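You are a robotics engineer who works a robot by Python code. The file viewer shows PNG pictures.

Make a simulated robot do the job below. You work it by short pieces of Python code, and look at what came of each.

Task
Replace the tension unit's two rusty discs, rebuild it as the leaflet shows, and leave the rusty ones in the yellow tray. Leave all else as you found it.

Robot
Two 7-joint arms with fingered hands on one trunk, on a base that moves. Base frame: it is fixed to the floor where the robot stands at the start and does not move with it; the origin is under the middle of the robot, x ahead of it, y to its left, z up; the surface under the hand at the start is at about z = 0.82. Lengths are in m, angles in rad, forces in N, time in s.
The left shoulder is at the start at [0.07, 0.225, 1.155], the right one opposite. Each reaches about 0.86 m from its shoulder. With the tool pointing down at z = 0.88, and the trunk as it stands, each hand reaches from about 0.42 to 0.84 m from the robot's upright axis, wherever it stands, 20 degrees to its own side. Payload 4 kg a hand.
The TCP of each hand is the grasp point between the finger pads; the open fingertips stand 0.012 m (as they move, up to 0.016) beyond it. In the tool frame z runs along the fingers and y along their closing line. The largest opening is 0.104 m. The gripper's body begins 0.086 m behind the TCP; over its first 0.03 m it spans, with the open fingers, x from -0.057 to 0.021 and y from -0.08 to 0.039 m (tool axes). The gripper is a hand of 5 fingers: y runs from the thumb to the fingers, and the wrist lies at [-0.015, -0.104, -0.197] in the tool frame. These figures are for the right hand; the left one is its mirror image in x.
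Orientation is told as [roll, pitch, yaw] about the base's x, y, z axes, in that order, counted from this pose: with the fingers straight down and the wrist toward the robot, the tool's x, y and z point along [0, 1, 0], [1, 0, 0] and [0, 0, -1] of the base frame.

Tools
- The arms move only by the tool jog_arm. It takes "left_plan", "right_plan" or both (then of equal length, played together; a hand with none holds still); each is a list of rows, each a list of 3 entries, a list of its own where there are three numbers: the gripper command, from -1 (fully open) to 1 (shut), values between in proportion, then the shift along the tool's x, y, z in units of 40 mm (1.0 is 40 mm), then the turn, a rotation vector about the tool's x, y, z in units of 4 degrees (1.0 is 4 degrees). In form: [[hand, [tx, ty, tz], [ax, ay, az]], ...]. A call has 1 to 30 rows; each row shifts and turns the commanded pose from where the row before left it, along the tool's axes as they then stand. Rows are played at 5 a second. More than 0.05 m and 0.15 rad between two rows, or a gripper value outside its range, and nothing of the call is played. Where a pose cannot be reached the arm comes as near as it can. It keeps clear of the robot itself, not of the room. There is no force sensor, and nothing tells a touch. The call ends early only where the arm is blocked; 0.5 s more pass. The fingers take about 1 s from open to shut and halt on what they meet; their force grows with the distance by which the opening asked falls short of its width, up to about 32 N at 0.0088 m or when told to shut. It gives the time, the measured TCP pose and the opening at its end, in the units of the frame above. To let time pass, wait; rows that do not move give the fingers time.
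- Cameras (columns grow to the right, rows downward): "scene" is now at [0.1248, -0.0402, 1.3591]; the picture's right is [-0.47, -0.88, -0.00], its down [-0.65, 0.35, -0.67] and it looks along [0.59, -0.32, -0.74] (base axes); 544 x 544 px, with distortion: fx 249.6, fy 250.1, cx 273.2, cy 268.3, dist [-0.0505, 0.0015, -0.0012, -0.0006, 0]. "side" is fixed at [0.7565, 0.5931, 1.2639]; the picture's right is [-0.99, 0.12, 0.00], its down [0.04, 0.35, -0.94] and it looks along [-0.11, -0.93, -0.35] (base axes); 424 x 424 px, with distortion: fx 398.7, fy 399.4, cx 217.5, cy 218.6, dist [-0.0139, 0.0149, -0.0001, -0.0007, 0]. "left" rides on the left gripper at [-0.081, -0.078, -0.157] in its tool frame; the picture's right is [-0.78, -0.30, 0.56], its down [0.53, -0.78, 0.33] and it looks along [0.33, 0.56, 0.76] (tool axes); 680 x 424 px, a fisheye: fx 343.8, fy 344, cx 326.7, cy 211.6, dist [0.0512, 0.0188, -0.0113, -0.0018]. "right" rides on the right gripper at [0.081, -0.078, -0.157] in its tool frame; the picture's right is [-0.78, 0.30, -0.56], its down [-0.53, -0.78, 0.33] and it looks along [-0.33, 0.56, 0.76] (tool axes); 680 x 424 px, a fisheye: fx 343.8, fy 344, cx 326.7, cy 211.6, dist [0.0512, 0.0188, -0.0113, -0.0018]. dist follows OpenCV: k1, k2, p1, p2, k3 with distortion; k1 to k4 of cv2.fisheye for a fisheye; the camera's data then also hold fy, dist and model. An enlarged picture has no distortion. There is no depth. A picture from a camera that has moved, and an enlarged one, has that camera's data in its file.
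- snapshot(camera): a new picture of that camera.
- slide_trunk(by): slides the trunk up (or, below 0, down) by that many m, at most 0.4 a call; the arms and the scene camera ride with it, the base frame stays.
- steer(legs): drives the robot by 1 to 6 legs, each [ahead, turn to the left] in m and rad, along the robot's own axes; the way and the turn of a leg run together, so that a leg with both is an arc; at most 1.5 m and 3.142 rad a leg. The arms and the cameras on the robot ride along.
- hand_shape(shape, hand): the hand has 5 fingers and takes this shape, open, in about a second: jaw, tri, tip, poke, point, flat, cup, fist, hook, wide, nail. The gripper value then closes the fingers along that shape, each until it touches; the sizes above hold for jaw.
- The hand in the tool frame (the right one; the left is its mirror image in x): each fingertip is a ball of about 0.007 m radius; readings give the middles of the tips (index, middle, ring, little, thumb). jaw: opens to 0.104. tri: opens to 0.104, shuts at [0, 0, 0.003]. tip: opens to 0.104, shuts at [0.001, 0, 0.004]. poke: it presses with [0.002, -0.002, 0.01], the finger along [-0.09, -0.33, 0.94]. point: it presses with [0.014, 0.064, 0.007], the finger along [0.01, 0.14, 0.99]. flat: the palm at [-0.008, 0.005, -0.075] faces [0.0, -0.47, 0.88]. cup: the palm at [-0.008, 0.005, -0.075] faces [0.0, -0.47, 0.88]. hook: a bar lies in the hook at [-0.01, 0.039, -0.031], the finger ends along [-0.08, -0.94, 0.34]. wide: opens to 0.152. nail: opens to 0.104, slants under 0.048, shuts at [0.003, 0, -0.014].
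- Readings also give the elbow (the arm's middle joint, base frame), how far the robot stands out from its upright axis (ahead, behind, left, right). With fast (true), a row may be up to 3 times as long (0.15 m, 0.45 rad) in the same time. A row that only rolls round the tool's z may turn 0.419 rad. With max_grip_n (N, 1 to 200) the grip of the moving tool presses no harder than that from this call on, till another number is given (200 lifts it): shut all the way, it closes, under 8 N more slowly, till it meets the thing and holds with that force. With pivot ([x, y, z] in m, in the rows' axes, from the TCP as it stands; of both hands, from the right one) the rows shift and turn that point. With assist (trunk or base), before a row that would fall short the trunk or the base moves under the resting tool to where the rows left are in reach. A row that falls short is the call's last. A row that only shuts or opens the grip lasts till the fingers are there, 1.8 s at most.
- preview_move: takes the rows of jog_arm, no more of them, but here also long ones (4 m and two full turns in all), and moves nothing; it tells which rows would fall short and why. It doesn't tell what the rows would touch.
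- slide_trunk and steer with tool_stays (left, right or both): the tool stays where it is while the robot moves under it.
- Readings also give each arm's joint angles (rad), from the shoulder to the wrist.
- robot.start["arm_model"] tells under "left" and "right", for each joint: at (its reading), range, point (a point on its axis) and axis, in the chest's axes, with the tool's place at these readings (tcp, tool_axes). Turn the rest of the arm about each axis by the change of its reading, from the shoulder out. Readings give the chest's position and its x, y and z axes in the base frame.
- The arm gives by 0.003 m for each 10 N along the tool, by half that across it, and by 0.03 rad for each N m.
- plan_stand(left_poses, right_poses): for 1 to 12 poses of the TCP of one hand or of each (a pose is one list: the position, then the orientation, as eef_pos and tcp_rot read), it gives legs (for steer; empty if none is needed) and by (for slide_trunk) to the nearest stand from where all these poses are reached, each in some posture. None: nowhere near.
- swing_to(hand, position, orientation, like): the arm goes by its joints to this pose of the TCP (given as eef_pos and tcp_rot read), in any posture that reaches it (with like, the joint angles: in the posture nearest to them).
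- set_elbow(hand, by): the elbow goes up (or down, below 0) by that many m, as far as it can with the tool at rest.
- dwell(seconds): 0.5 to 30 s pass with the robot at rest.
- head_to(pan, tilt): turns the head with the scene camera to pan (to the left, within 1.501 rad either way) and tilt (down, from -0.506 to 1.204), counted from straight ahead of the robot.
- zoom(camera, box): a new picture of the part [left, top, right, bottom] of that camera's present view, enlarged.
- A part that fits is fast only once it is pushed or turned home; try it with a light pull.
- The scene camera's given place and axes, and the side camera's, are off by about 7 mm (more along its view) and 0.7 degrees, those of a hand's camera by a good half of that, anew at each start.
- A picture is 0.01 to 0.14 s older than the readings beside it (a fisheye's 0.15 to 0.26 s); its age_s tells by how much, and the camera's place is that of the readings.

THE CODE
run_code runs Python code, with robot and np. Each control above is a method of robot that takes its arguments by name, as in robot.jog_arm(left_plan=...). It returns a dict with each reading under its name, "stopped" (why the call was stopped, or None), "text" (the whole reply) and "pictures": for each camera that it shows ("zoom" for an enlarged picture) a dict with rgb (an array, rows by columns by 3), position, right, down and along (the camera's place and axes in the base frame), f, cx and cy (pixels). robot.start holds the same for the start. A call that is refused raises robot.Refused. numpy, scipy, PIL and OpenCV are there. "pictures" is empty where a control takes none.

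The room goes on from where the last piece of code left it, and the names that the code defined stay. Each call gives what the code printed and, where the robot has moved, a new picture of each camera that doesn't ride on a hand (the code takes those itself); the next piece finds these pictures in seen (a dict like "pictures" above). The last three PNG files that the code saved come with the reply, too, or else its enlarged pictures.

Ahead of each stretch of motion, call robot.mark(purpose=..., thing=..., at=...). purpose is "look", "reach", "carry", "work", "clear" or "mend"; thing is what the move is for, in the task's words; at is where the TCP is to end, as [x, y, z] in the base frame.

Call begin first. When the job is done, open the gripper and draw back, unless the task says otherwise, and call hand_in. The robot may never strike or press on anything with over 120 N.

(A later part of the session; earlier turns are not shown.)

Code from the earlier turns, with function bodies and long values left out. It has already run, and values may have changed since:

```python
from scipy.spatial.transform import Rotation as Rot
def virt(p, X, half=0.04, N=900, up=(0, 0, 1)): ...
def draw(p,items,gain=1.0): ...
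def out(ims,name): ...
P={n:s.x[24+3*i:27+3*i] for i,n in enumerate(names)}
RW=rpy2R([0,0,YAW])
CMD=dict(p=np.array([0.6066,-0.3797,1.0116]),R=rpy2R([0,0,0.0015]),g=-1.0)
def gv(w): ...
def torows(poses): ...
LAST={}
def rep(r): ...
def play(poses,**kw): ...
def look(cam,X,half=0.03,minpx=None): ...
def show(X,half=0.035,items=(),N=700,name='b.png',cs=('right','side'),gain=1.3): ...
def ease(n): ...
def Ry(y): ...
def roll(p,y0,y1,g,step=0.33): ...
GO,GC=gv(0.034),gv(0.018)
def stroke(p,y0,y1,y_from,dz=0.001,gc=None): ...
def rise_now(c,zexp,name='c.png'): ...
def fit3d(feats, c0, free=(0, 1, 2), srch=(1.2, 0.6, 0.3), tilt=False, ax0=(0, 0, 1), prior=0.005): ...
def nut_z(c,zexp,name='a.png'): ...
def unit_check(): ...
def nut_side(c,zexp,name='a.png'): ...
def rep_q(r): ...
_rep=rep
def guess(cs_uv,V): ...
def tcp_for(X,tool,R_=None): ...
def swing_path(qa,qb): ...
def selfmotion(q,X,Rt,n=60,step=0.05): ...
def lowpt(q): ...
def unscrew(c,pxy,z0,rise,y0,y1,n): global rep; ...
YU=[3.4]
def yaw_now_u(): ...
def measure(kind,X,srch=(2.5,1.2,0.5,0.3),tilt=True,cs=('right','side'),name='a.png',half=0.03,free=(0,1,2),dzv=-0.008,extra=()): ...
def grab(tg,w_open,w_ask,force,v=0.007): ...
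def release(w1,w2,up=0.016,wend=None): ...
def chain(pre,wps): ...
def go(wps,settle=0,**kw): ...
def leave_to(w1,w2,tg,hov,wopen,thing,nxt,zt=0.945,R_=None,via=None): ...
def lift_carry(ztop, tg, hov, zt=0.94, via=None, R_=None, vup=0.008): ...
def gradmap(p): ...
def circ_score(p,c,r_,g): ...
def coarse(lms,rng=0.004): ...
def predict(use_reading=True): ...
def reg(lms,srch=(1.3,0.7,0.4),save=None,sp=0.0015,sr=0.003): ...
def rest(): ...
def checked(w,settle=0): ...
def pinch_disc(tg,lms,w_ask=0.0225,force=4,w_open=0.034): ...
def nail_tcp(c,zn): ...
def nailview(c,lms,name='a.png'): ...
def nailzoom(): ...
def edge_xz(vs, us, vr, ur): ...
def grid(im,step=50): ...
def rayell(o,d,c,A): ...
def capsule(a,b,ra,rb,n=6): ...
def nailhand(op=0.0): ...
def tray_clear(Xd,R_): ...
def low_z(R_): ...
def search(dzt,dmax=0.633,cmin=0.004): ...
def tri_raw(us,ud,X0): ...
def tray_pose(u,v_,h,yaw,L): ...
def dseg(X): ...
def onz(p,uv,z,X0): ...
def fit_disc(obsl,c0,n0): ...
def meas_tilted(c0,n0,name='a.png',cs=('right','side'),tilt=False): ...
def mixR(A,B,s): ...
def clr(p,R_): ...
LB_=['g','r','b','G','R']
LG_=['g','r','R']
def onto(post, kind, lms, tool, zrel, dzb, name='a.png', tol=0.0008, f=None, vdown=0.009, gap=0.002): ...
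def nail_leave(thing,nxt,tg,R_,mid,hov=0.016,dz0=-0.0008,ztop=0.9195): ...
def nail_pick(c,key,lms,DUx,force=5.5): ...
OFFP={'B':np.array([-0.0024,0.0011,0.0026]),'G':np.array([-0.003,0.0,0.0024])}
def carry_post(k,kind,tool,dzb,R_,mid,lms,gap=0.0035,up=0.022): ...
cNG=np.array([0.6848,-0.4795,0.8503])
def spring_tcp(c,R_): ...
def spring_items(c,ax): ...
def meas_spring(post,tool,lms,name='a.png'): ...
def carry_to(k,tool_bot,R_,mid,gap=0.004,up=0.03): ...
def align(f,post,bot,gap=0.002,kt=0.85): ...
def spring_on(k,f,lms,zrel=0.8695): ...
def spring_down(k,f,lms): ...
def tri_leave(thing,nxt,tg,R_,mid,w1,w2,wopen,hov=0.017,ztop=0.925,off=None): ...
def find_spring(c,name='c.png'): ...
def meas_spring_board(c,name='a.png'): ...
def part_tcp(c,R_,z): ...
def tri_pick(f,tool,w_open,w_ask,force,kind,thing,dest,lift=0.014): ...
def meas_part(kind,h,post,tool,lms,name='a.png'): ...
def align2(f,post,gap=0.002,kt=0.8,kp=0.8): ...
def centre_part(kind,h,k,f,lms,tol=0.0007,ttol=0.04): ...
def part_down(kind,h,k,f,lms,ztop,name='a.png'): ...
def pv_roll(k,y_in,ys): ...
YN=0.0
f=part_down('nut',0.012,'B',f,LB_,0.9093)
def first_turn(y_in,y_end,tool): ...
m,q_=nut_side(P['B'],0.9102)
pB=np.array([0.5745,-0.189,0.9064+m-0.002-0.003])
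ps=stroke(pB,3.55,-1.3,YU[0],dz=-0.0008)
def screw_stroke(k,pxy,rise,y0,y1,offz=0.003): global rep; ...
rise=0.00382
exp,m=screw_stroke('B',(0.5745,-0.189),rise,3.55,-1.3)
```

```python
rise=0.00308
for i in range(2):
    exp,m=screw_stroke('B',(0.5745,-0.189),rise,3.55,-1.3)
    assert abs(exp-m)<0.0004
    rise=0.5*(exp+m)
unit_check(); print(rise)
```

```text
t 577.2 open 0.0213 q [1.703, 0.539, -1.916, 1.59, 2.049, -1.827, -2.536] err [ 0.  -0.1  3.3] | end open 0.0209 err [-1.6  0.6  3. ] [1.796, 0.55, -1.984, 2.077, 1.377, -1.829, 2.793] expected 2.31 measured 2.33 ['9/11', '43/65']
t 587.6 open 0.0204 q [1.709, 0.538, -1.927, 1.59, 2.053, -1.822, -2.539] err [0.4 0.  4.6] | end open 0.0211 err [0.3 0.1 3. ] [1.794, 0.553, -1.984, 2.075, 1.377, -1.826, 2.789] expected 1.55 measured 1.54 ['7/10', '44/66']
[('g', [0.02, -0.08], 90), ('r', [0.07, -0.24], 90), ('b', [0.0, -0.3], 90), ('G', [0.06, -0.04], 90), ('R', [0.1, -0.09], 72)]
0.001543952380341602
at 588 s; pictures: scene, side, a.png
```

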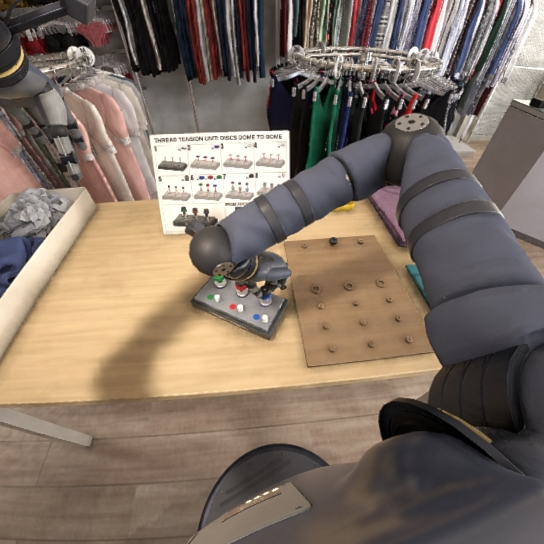

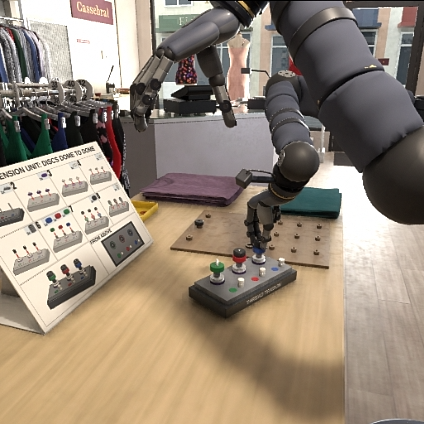

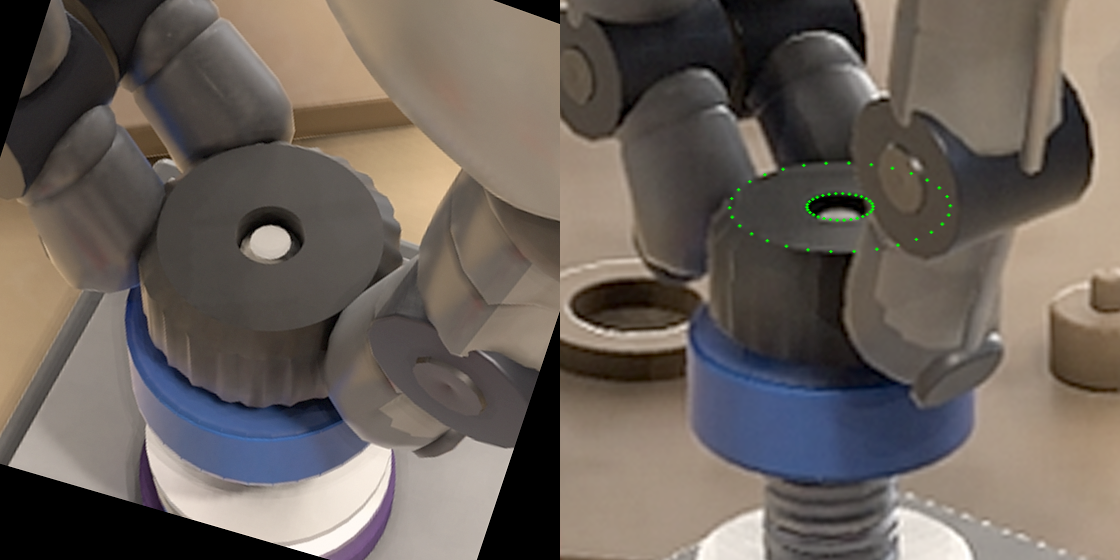

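```python
for i in range(2):
    exp,m=screw_stroke('B',(0.5745,-0.189),rise,3.55,-1.3)
    assert abs(exp-m)<0.0004
    rise=0.5*(exp+m)
unit_check(); print(rise)
print(robot.start['arm_model']['right'][-1] if isinstance(robot.start['arm_model']['right'],list) else robot.start['arm_model']['right'])
```

```text
t 598.5 open 0.0230 q [1.709, 0.538, -1.936, 1.592, 2.051, -1.812, -2.548] err [0.6 0.8 2.5] | end open 0.0217 err [-0.6  0.   1.7] [1.78, 0.553, -1.977, 2.077, 1.363, -1.831, 2.796] expected 0.77 measured 0.87 ['10/10', '46/67']
t 608.7 open 0.0235 q [1.717, 0.539, -1.934, 1.593, 2.059, -1.817, -2.541] err [ 0.1 -1.   2.2] | end open 0.0167 err [-0.4 -0.8  2.4] [1.766, 0.557, -1.967, 2.075, 1.353, -1.843, 2.793] expected 0.05 measured 0.33 ['1/10', '19/48']
[('g', [0.03, -0.08], 90), ('r', [0.07, -0.24], 90), ('b', [0.0, -0.29], 90), ('G', [0.07, -0.04], 90), ('R', [0.1, -0.1], 73)]
0.00019090220269060812
{'at': [-0.09355, 1.982, 0.02321, 2.10661, 1.45299, -0.77196, 0.75084], 'range': [[-1.15192, 2.96706], [-0.40143, 2.56563], [-2.56563, 2.56563], [0.03491, 2.51327], [-2.86234, 2.86234], [-2.00713, 2.00713], [-3.00197, 3.00197]], 'point': [[0.0698, -0.1548, 0.0001], [0.0698, -0.2248, 0.0001], [0.0735, -0.3156, 0.0395], [0.1021, -0.5271, 0.13], [0.1961, -0.4956, 0.1099], [0.3728, -0.3952, 0.054], [0.4059, -0.3952, 0.01]], 'axis': [[0.0, -1.0, 0.0002], [-0.9956, 0.0, 0.0933], [0.0373, -0.9166, 0.3981], [0.0623, 0.3997, 0.9145], [0.8386, 0.4759, -0.2652], [0.5448, -0.731, 0.4108], [0.6021, 0.0, -0.7984]], 'slides': [False, False, False, False, False, False, False], 'tcp': [0.4773, -0.3802, -0.1433], 'tool_axes': [[-0.0001, 1.0, -0.0001], [1.0, 0.0001, 0.0003], [0.0003, -0.0001, -1.0]]}
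at 609 s; pictures: scene, side, a.png
```

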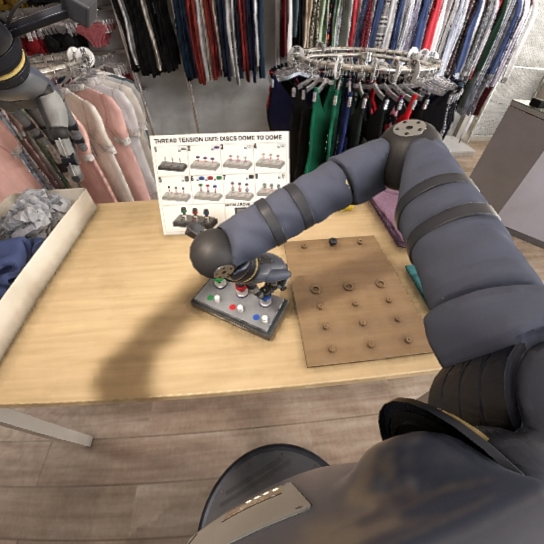

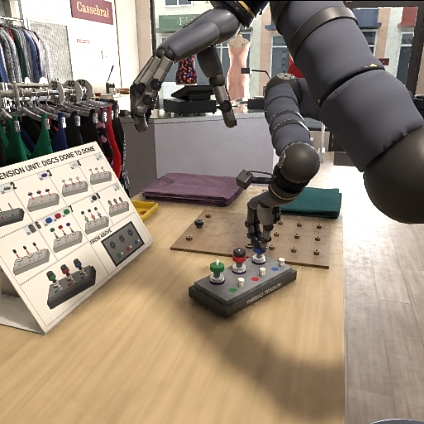

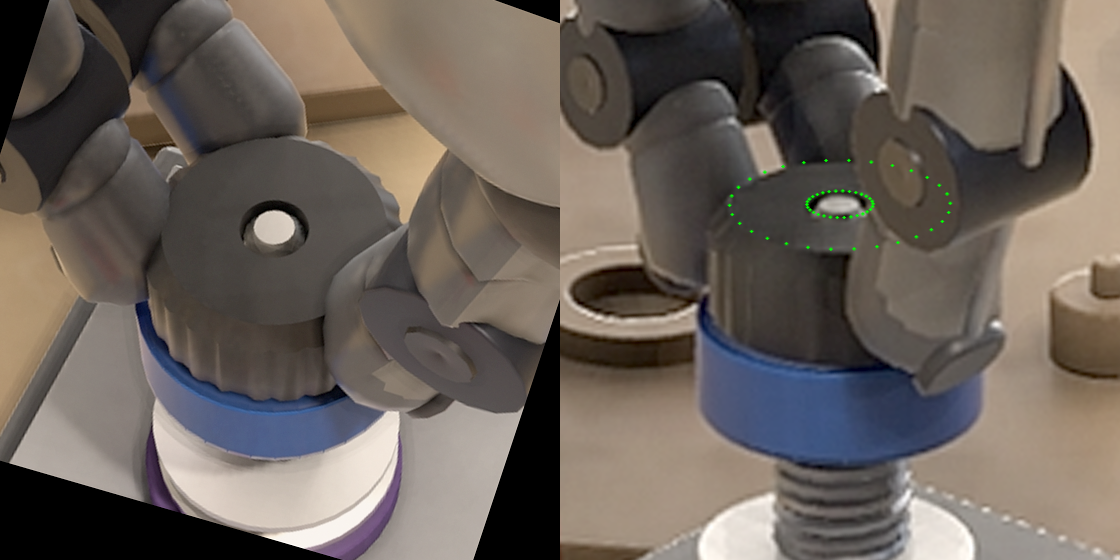

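```python
print(LAST['text'] if 'text' in LAST else LAST.keys())
reg(LB_)
f=measure('nut',np.r_[P['B'][:2],0.9066],tilt=False,srch=(1.0,0.6,0.3),half=0.022,dzv=-0.004)
X=np.r_[P['B'][:2],0.9066]; b=look('side',X,0.02)
for z0 in (0.9062,0.9066,0.9070):
    X[2]=z0
    fb=fit3d([(b,0,.011,(-1,-0.5),(1,1,1)),(b,0,.0033,(-1,1),(1,1,1))],X.copy(),free=(2,),srch=(1.0,0.6,0.3)); print(fb['c'],fb['q'])
XR=np.r_[P['R'][:2],0.9064]; bR=look('side',XR,0.02)
fb=fit3d([(bR,0,.011,(-1,-0.5),(1,1,1)),(bR,0,.0033,(-1,1),(1,1,1))],XR.copy(),free=(2,),srch=(1.0,0.6,0.3)); print('red',fb['c'],fb['q'])
out([draw(virt(b,np.r_[P['B'][:2],0.902],0.016,640),[],1.6),draw(virt(bR,np.r_[P['R'][:2],0.902],0.016,640),[],1.6)],'b.png')
```

```text
time: 608.7
left_eef_pos: [0.737, 0.048, 1.1956]
left_tcp_rot: [0.0, 0.003, 0.003]
left_opening: 0.1038
left_shape: jaw
left_fingertips: [[-0.0058, 0.0573, 0.0027], [0.011, 0.0589, 0.0042], [0.028, 0.0603, 0.0002], [0.0427, 0.0571, -0.018], [0.0001, -0.0589, 0.0022]]
left_joint angles: [1.566, 0.112, -0.719, 1.368, 0.686, -2.007, 0.75]
left_elbow: [0.5263, 0.2465, 1.1654]
right_eef_pos: [0.5741, -0.1898, 0.904]
right_tcp_rot: [0.007, 0.001, -1.298]
right_opening: 0.0167
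right_shape: tri
right_fingertips: [[0.0089, 0.0126, 0.0037], [-0.0092, 0.0142, 0.0016], [-0.026, -0.0039, -0.0659], [-0.0369, -0.0062, -0.0699], [-0.0009, -0.016, 0.0031]]
right_joint angles: [1.766, 0.557, -1.967, 2.075, 1.353, -1.843, 2.793]
right_elbow: [0.4844, -0.3856, 1.2027]
right joints allow a turn about the tool's z of: [0.175, -2.094]
trunk travel left (down, up): [-0.65, 0.29]
robot x, y, heading: [0.1278, -0.0004, 0.001]
stands out: [0.685, 0.27, 0.324, 0.457]
chest position: [0.1279, 0.0005, 1.1536]
chest axes: [[1.0, 0.0012, 0.0002], [-0.0012, 1.0, 0.0003], [-0.0002, -0.0003, 1.0]]
head pan, tilt: [-0.492, 0.833]
right shift mm [-2.22  0.34  0.21] rot mrad [-1.6 -9.9  3.7] {'g': 0.02, 'r': 0.03, 'b': 0.05, 'G': 0.04, 'R': 0.09}
  true tcp [ 0.572  -0.1882  0.9049] off [-2.47  0.75  3.38] dR mrad [ -0.1 -10.4   5.2] coarse [-0.4 -1.2]
nut at [ 0.5723 -0.1887  0.9065] tilt deg [0. 0.] in tool mm [ 0.1  0.5 -1.5] ['58/62', '53/53', '16/21', '36/53', '19/43', '3/17']
[ 0.5721 -0.1888  0.9065] ['6/12', '16/41']
[ 0.5721 -0.1888  0.9068] ['1/9', '18/60']
[ 0.5721 -0.1888  0.9071] ['0/4', '22/62']
red [ 0.6236 -0.1511  0.9065] ['29/30', '25/54']
at 609 s; pictures: a.png, b.png
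```

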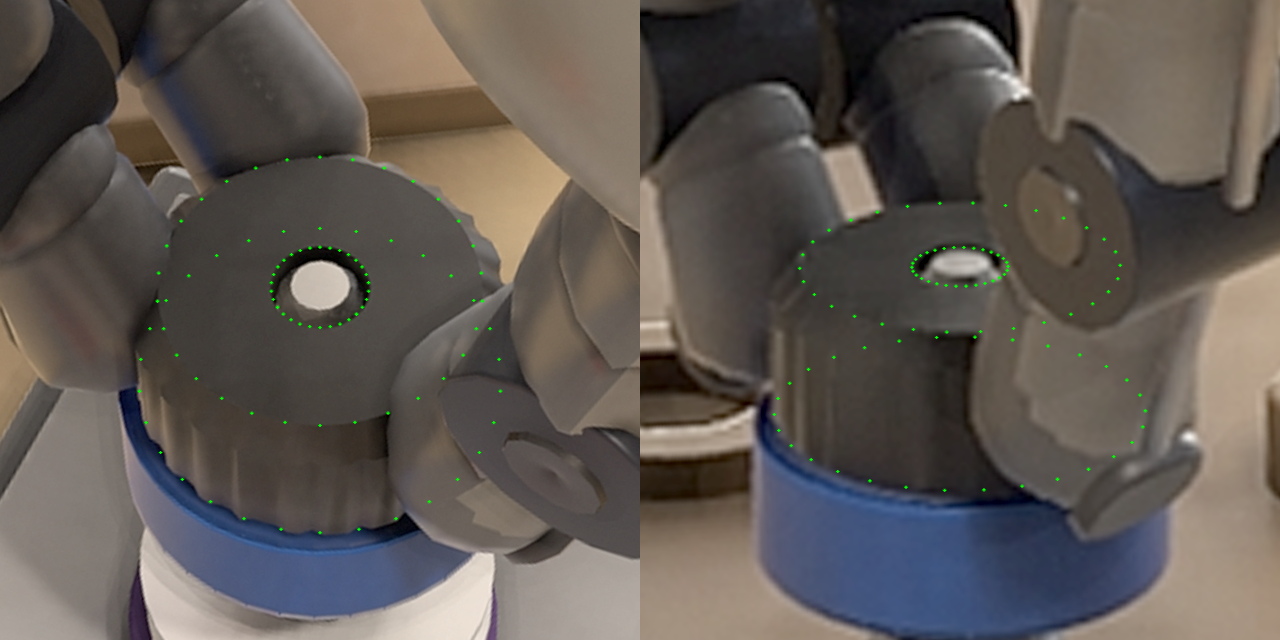

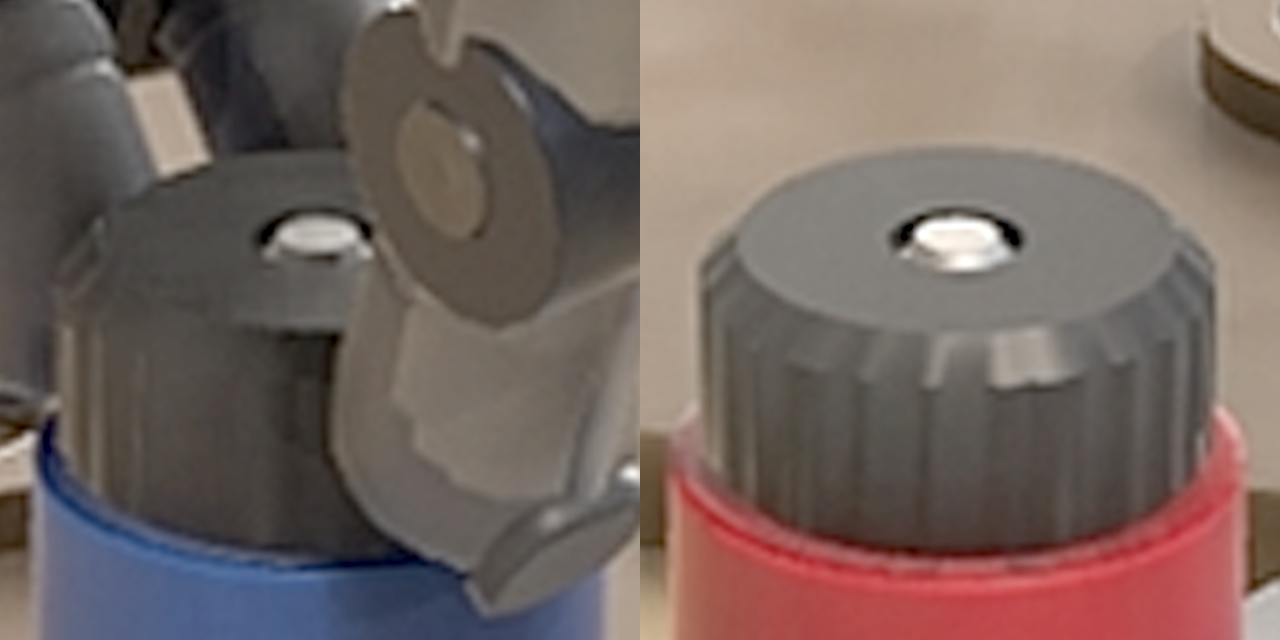

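```python
Xb=np.r_[P['B'][:2],0.902]
predict(); a0=look('right',Xb,0.02); b0=look('side',Xb,0.02)
p=CMD['p'].copy()
ps=[(p,Ry(-1.37),GC),(p,Ry(-1.44),GC)]
print(robot.preview_move(right_plan=torows(ps))['text'])
play(ps,max_grip_n=12); YU[0]=-1.44; rest()
predict(); a1=look('right',Xb,0.02); b1=look('side',Xb,0.02)
out([draw(virt(b0,Xb,0.016,640),[],2.2),draw(virt(b1,Xb,0.016,640),[],2.2)],'a.png')
out([draw(virt(a0,Xb,0.018,640),[],2.0),draw(virt(a1,Xb,0.018,640),[],2.0)],'b.png')
print(LAST['right_opening'],LAST['right_fingertips'],LAST['right_tcp_rot'])
```

```text
every row is in reach
right fingertips at the last pose, as now bent (base frame): [[0.584, -0.202, 0.9], [0.567, -0.205, 0.901], [0.548, -0.189, 0.97], [0.536, -0.189, 0.974], [0.571, -0.175, 0.902]]
t 609.6 cmd [ 0.5745 -0.189   0.9016] err mm [-0.3 -1.1  3.6] rot [-0.001 -0.002  0.001] open 0.0172 stopped None chest z 1.1536
  tips [[8.9, 13.8, 3.7], [-9.2, 14.2, 1.6], [1.2, -17.0, 3.2]] q [1.803, 0.52, -2.007, 2.019, 1.459, -1.826, 2.897]
   ["right joints allow a turn about the tool's z of: [0.175, -2.269]"]
0.0163 [[0.0089, 0.0138, 0.0037], [-0.0092, 0.0142, 0.0016], [-0.0253, -0.0072, -0.0579], [-0.0358, -0.009, -0.0634], [0.0012, -0.017, 0.0032]] [0.002, -0.003, -1.439]
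at 610 s; pictures: scene, side, a.png, b.png
```

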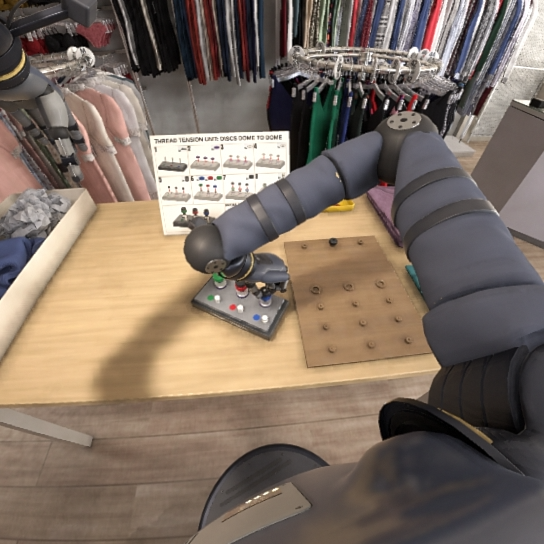

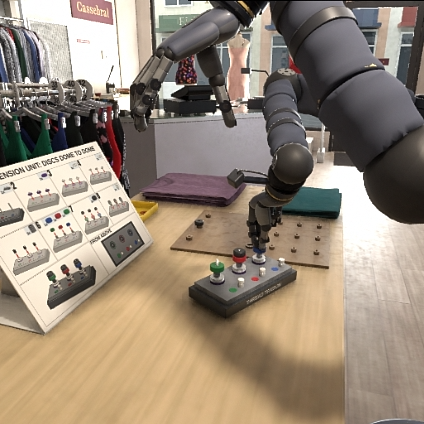

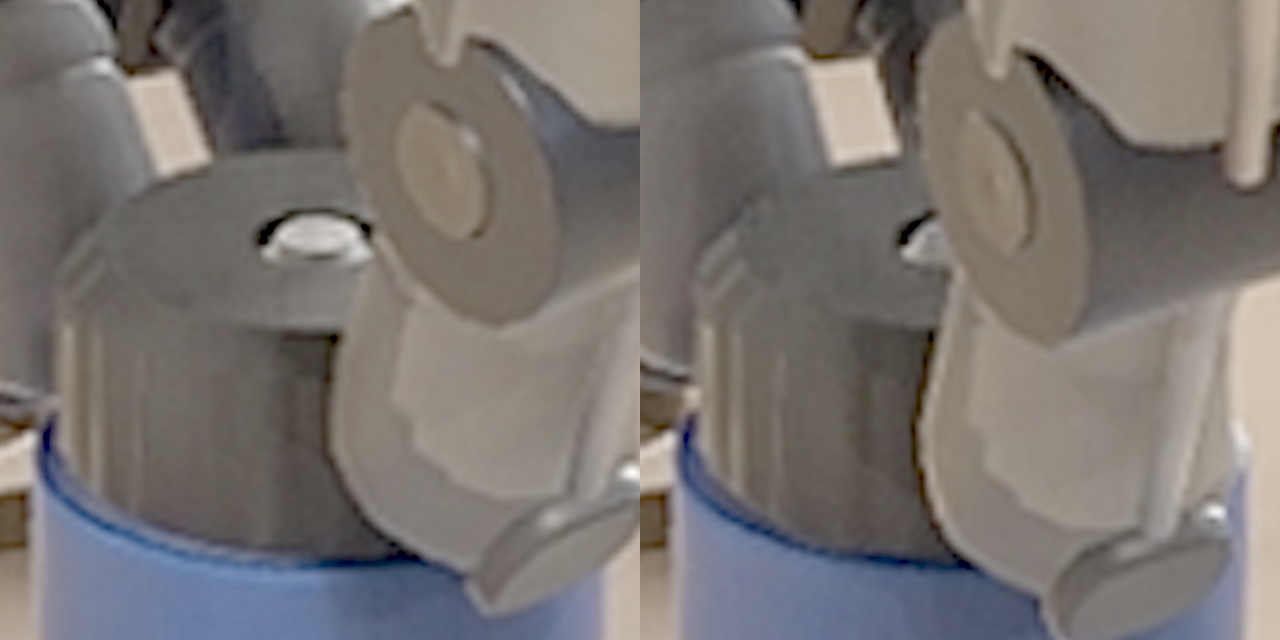

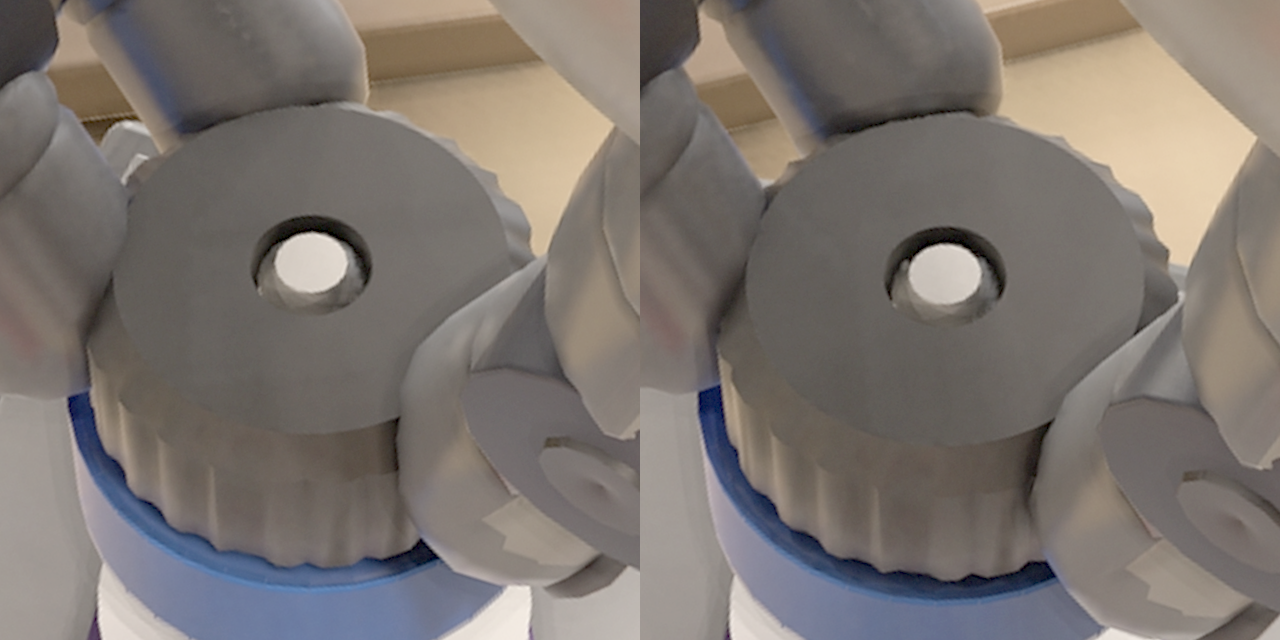

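```python
p=CMD['p'].copy()
play([(p+[0,0,0.0012],CMD['R'],GC),(p+[0,0,0.0024],CMD['R'],GC)],max_grip_n=12); rest()
reg(LB_)
f=measure('nut',np.r_[P['B'][:2],0.9065],tilt=False,srch=(1.0,0.6,0.3),half=0.022,dzv=-0.004)
unit_check()
print(cNG)
V=show(cNG-[0,0,0.008],0.035,items=[],cs=('side','scene'),name='b.png')
fN=measure('nut',cNG.copy(),tilt=False,cs=('side',),free=(0,2),name='c.png')
```

```text
t 611.0 cmd [ 0.5745 -0.189   0.904 ] err mm [-1.  -0.7  1.1] rot [0.    0.    0.001] open 0.015 stopped None chest z 1.1529
  tips [[8.9, 13.8, 3.7], [-8.8, 14.0, 3.9], [0.4, -18.5, 2.7]] q [1.854, 0.503, -2.056, 2.021, 1.492, -1.782, 2.897]
   ["right joints allow a turn about the tool's z of: [0.175, -2.094]"]
right shift mm [-0.79  0.79  0.03] rot mrad [-3.9 -3.3 -0.2] {'g': 0.04, 'r': 0.05, 'b': 0.01, 'G': 0.05, 'R': 0.09}
  true tcp [ 0.5715 -0.1892  0.9072] off [-2.99 -0.22  3.22] dR mrad [-2.4 -3.8  1.3] coarse [-0.2  0.2]
nut at [ 0.5722 -0.1887  0.9065] tilt deg [0. 0.] in tool mm [ 0.8 -0.4  0.7] ['63/69', '54/54', '8/21', '33/56', '18/37', '3/13']
[('g', [0.02, -0.08], 90), ('r', [0.06, -0.24], 90), ('b', [0.0, -0.29], 90), ('G', [0.06, -0.04], 90), ('R', [0.09, -0.06], 74)]
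[ 0.6848 -0.4795  0.8503]
nut at [ 0.6849 -0.4795  0.8503] tilt deg [0. 0.] in tool mm [ 73.9 302.5  58. ] ['72/89', '79/90', '8/22']
at 612 s; pictures: scene, side, a.png, b.png, c.png
```

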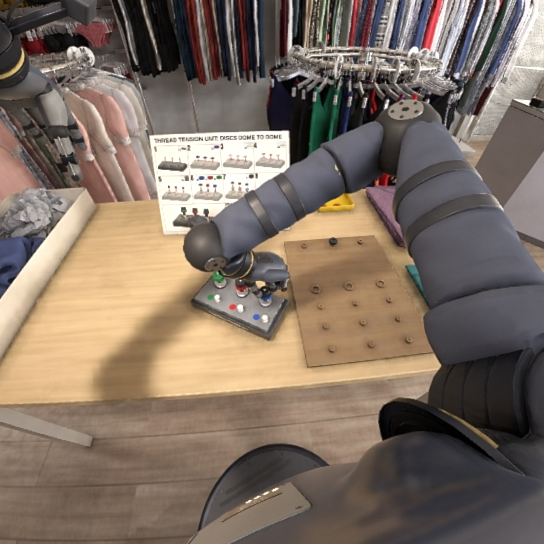

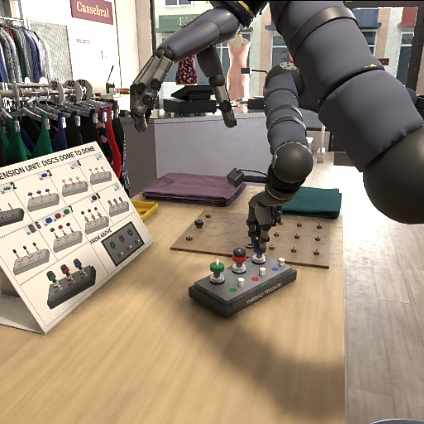

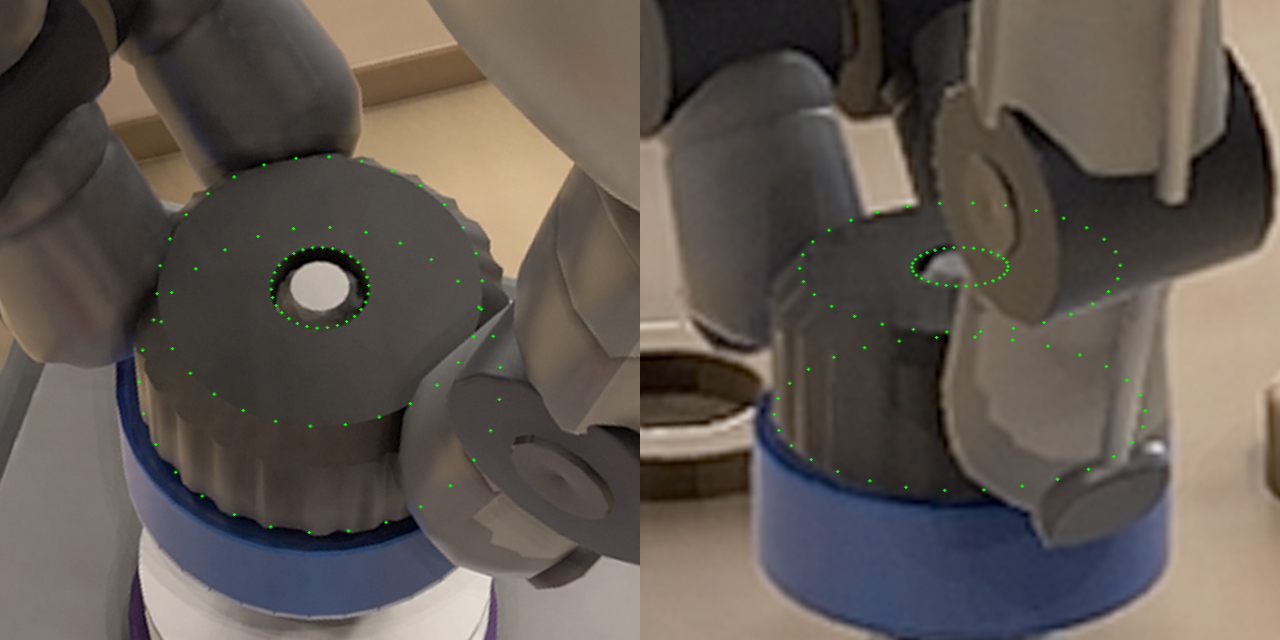

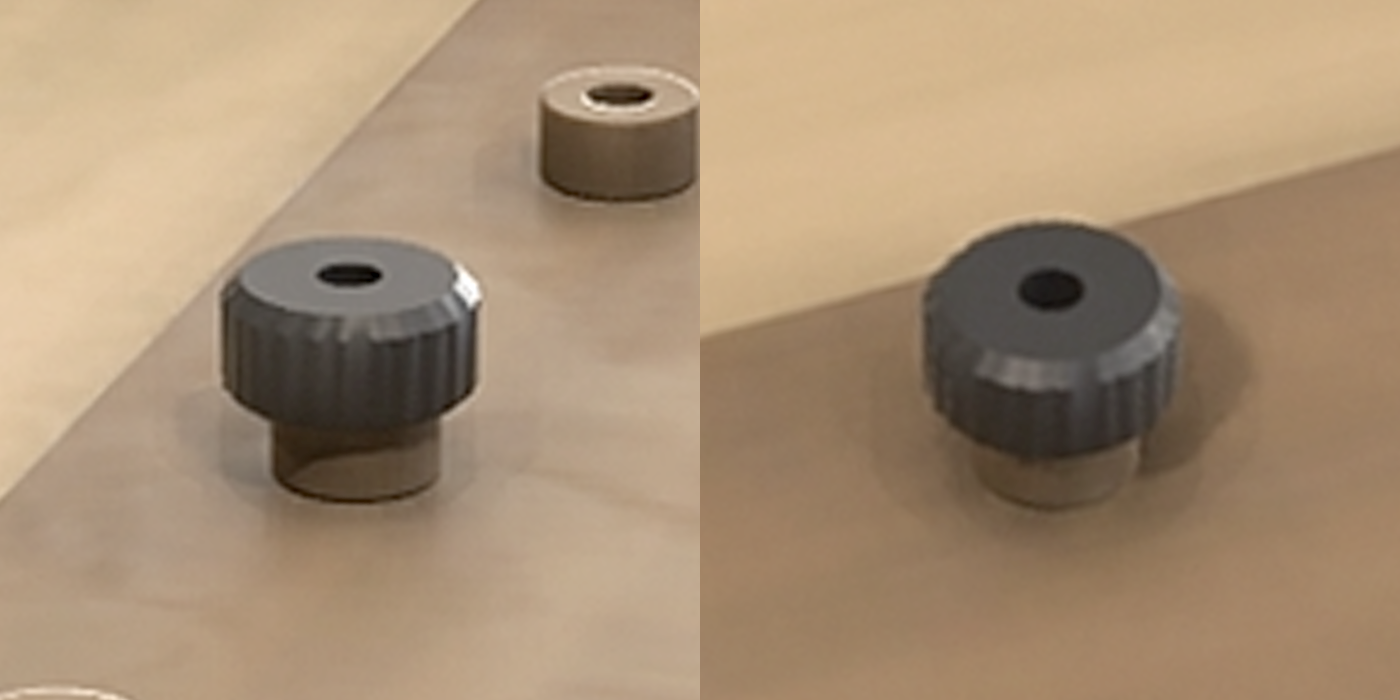

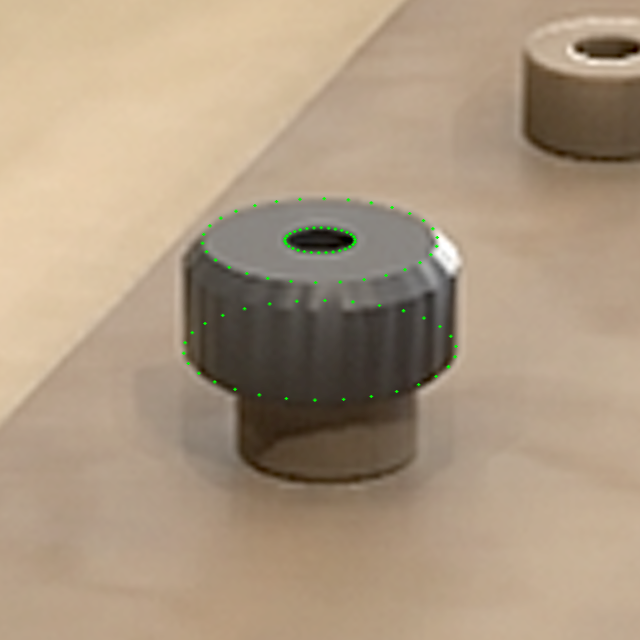

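```python
print(RW, Rot.from_matrix(RW@Ry(0).T).as_rotvec())
tri_leave('nut','nut',part_tcp(cNG,RW,0.8479),RW,[dict(p=[0.625,-0.33,0.935],v=0.045,c=0.05)],0.028,0.034,0.036,ztop=0.93,off=np.array([-0.0028,0,0.0028]),hov=0.018)
predict(); f=measure('nut',cNG.copy(),tilt=False)
```

```text
[[ 0.2474  0.9689  0.    ]
 [ 0.9689 -0.2474  0.    ]
 [ 0.      0.     -1.    ]] [ 0.    0.   -0.25]
t 613.1 cmd [ 0.5745 -0.189   0.904 ] err mm [-0.8 -0.6  1.5] rot [-0.001 -0.     0.001] open 0.0308 stopped None chest z 1.1529
  tips [[8.1, 24.3, 4.0], [-9.0, 23.2, 4.8], [0.3, -24.8, 2.6]] q [1.854, 0.503, -2.056, 2.021, 1.492, -1.784, 2.896]
   ["right joints allow a turn about the tool's z of: [0.175, -2.094]"]
t 617.4 cmd [ 0.6867 -0.4796  0.8631] err mm [-1.3 -1.4  3.1] rot [-0.001  0.002 -0.003] open 0.0331 stopped None chest z 1.1531
  tips [[7.3, 23.6, 3.4], [-9.0, 25.3, 4.5], [0.3, -26.6, 2.8]] q [1.848, 1.318, -2.187, 1.662, 1.096, -0.726, 0.873]
   ["right joints allow a turn about the tool's z of: [2.793, -0.349]"]
nut at [ 0.6853 -0.4789  0.8506] tilt deg [0. 0.] in tool mm [ 1.8  1.4 16.5] ['63/80', '53/53', '13/17', '45/87', '46/90', '10/23']
at 618 s; pictures: scene, side, a.png
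```

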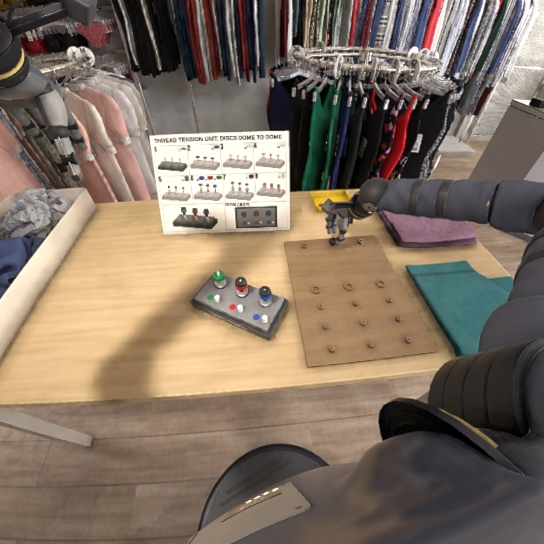

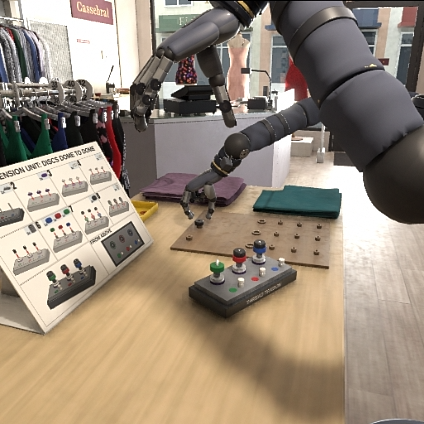

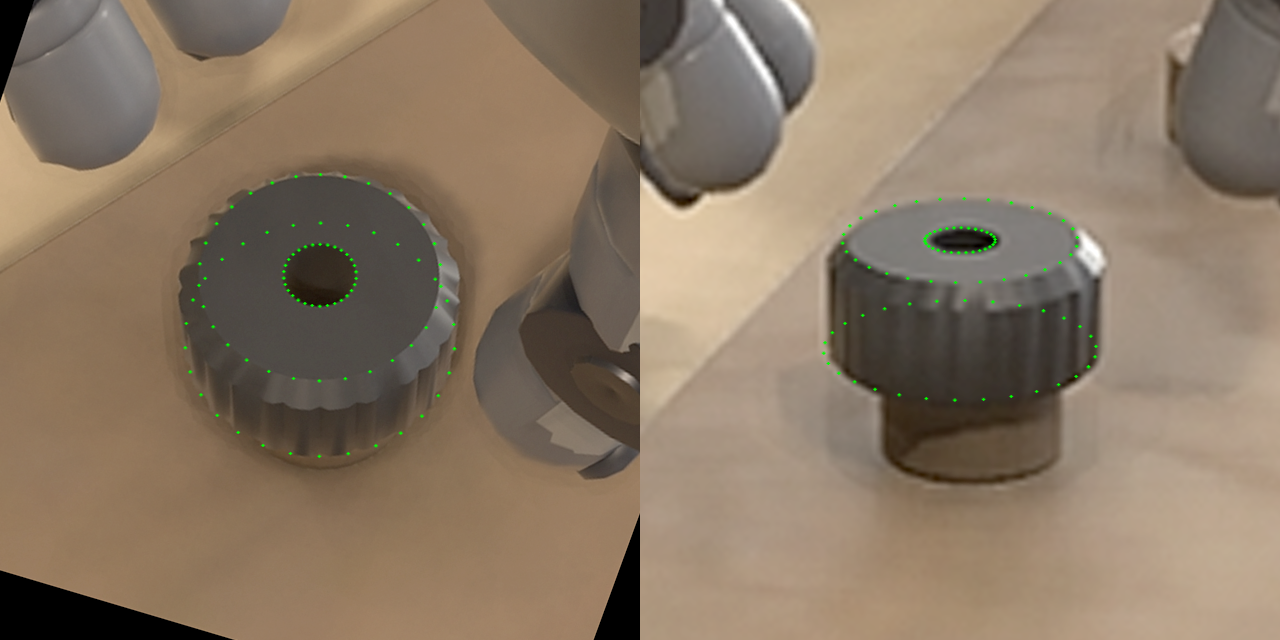

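```python
f=tri_pick(f,np.array([.0003,.0009,-.0024]),0.033,0.018,10,'nut','nut',[P['G'][0],P['G'][1],0.908],lift=0.015)
```

```text
t 620.6 cmd [ 0.6875 -0.4782  0.8442] err mm [-2.3 -1.6  1.5] rot [-0.002  0.    -0.003] open 0.0194 stopped None chest z 1.1531
  tips [[9.0, 17.0, 3.8], [-8.9, 16.7, 4.7], [0.7, -16.1, 2.8]] q [1.796, 1.297, -2.19, 1.644, 1.052, -0.681, 0.923]
   ["right joints allow a turn about the tool's z of: [2.793, -0.175]"]
0.0194
t 621.7 cmd [ 0.6875 -0.4782  0.8592] err mm [-2.8 -2.4  2.6] rot [ 0.     0.    -0.003] open 0.0202 stopped None chest z 1.1531
  tips [[9.0, 17.0, 3.8], [-8.9, 16.7, 4.7], [-0.7, -16.6, 1.5]] q [1.824, 1.312, -2.173, 1.656, 1.084, -0.717, 0.885]
   ["right joints allow a turn about the tool's z of: [2.793, -0.349]"]
nut at [ 0.6871 -0.4801  0.8647] tilt deg [-4.7  2.6] in tool mm [-0.3  1.8 -2.6] ['46/59', '53/53', '9/13', '29/59', '20/56', '3/21']
0.0186
at 622 s; pictures: scene, side, a.png
```

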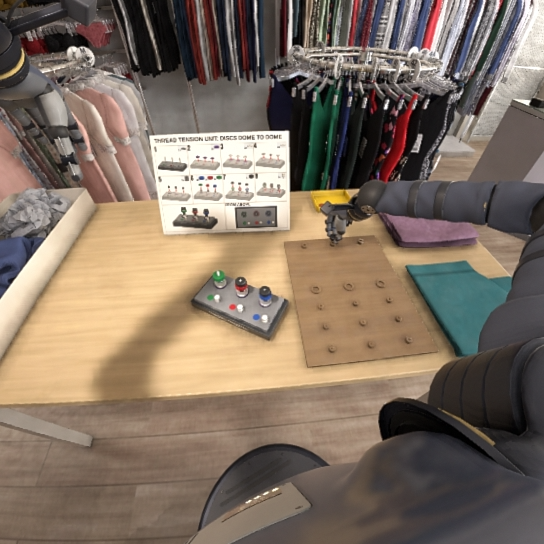

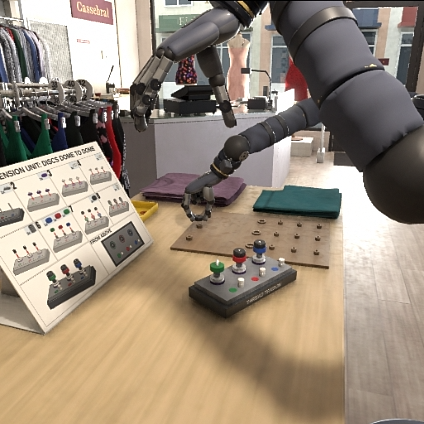

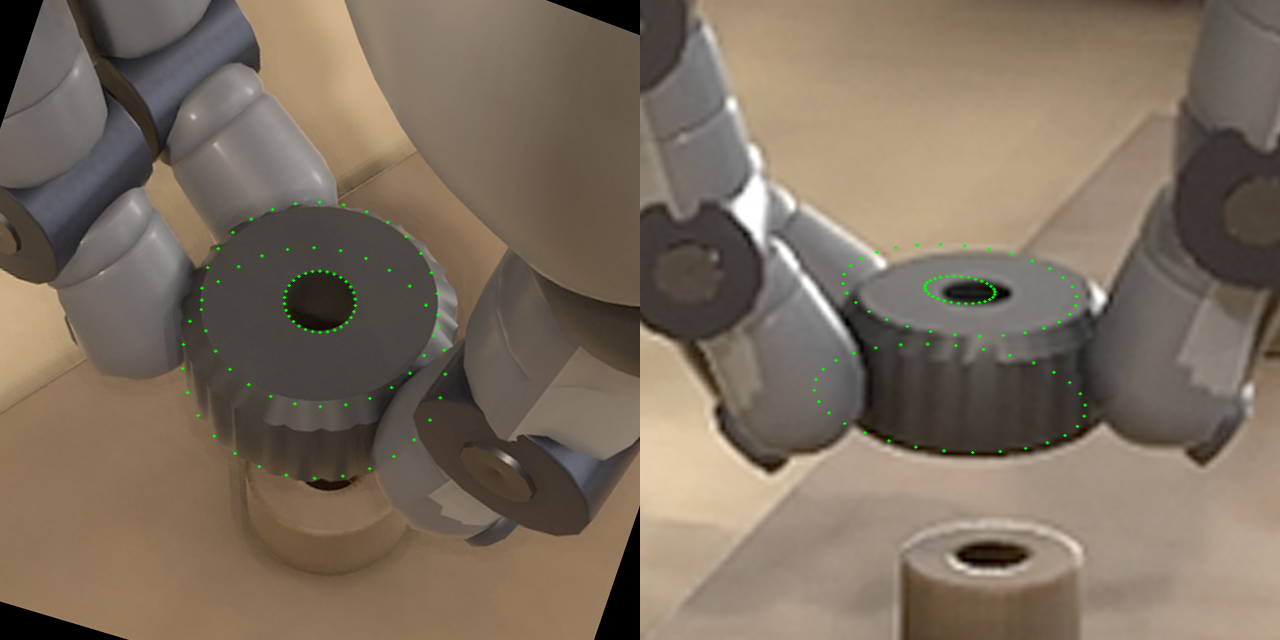

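```python
YN=0.0
OFFP['G']=np.array([-0.0027,-0.0002,0.0026])
tool=np.array([0.0,0.0012,-0.0022])
carry_to('G',tool+[0,0,0.012],Ry(YN),[dict(p=[0.685,-0.25,0.94],v=0.04,c=0.05)],gap=0.003)
f=meas_part('nut',0.012,P['G'],tool,LG_)
```

```text
t 625.9 cmd [ 0.6766 -0.1132  0.9168] err mm [-0.9 -0.9  2.8] rot [ 0.003  0.001 -0.003] open 0.0189 stopped None chest z 1.1529
  tips [[9.0, 17.0, 3.8], [-8.9, 16.7, 4.7], [0.1, -16.6, 2.7]] q [1.801, 0.644, -1.962, 1.976, 0.963, -1.161, 1.538]
   ["right joints allow a turn about the tool's z of: [1.92, -3.84]"]
right shift mm [-0.45 -0.06  0.56] rot mrad [ 1.2 -2.8 -5.6] {'g': 0.01, 'r': 0.03, 'R': 0.03}
  true tcp [ 0.6734 -0.1135  0.9213] off [-3.23 -0.32  4.47] dR mrad [ 2.7 -3.3 -4.1] coarse [ 0.  -0.8]
nut at [ 0.675  -0.1137  0.9239] tilt deg [-1.2  1.2] in tool mm [-0.2  1.6 -2.6] ['64/79', '54/54', '13/18', '45/84', '37/90', '7/26']
   top off [-0.16 -0.29 17.27] bottom off [ 0.09 -0.54  5.28] 0.0202
at 626 s; pictures: scene, side, a.png
```

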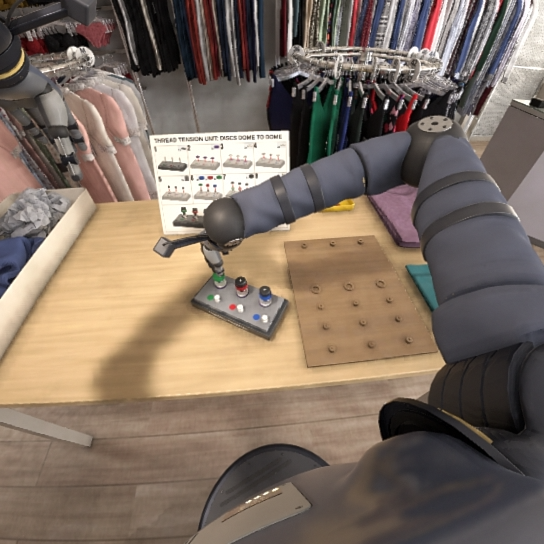

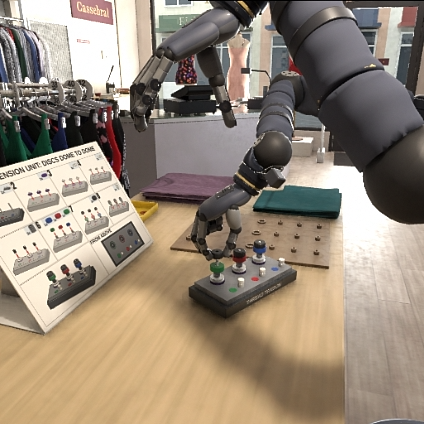

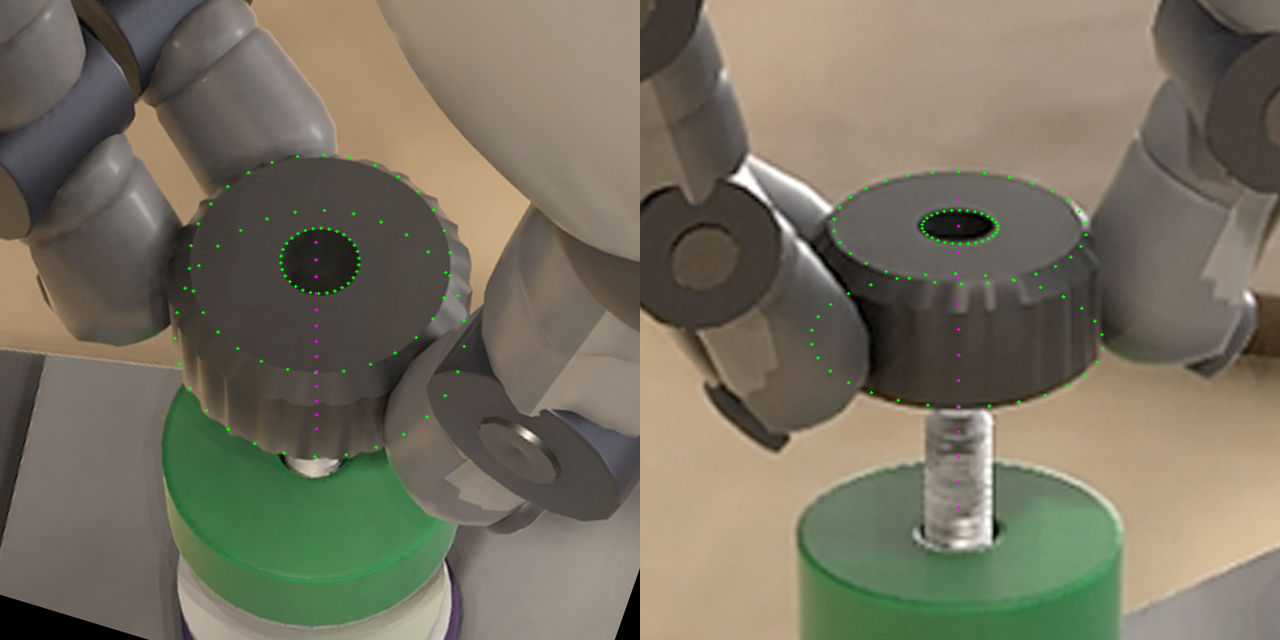

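```python
f=centre_part('nut',0.012,'G',f,LG_,tol=0.0006,ttol=0.06)
f=part_down('nut',0.012,'G',f,LG_,0.9093)
```

```text
t 627.7 cmd [ 0.6766 -0.1129  0.9022] err mm [ 0.3 -0.5  3.7] rot [ 0.003 -0.001 -0.003] open 0.0202 stopped None chest z 1.1529
  tips [[9.0, 17.0, 3.8], [-9.4, 17.7, 3.2], [-0.6, -16.5, 2.9]] q [1.768, 0.641, -1.97, 1.97, 0.923, -1.15, 1.555]
   ["right joints allow a turn about the tool's z of: [1.92, -3.84]"]
right shift mm [-0.5  -0.37  0.09] rot mrad [ 2.3 -4.  -6.2] {'g': 0.06, 'r': 0.11, 'R': 0.07}
  true tcp [ 0.6734 -0.1134  0.9072] off [-3.16 -0.52  4.93] dR mrad [ 3.8 -4.5 -4.7] coarse [ 0.4 -0.2]
nut at [ 0.6752 -0.1133  0.9104] tilt deg [-0.1  0.2] in tool mm [ 0.1  1.8 -3.3] ['72/76', '42/54', '10/18', '71/83', '90/90', '3/22']
   top off [0.05 0.1  3.82] bottom off [ 0.07  0.07 -8.18] 0.0193
at 628 s; pictures: scene, side, a.png
```

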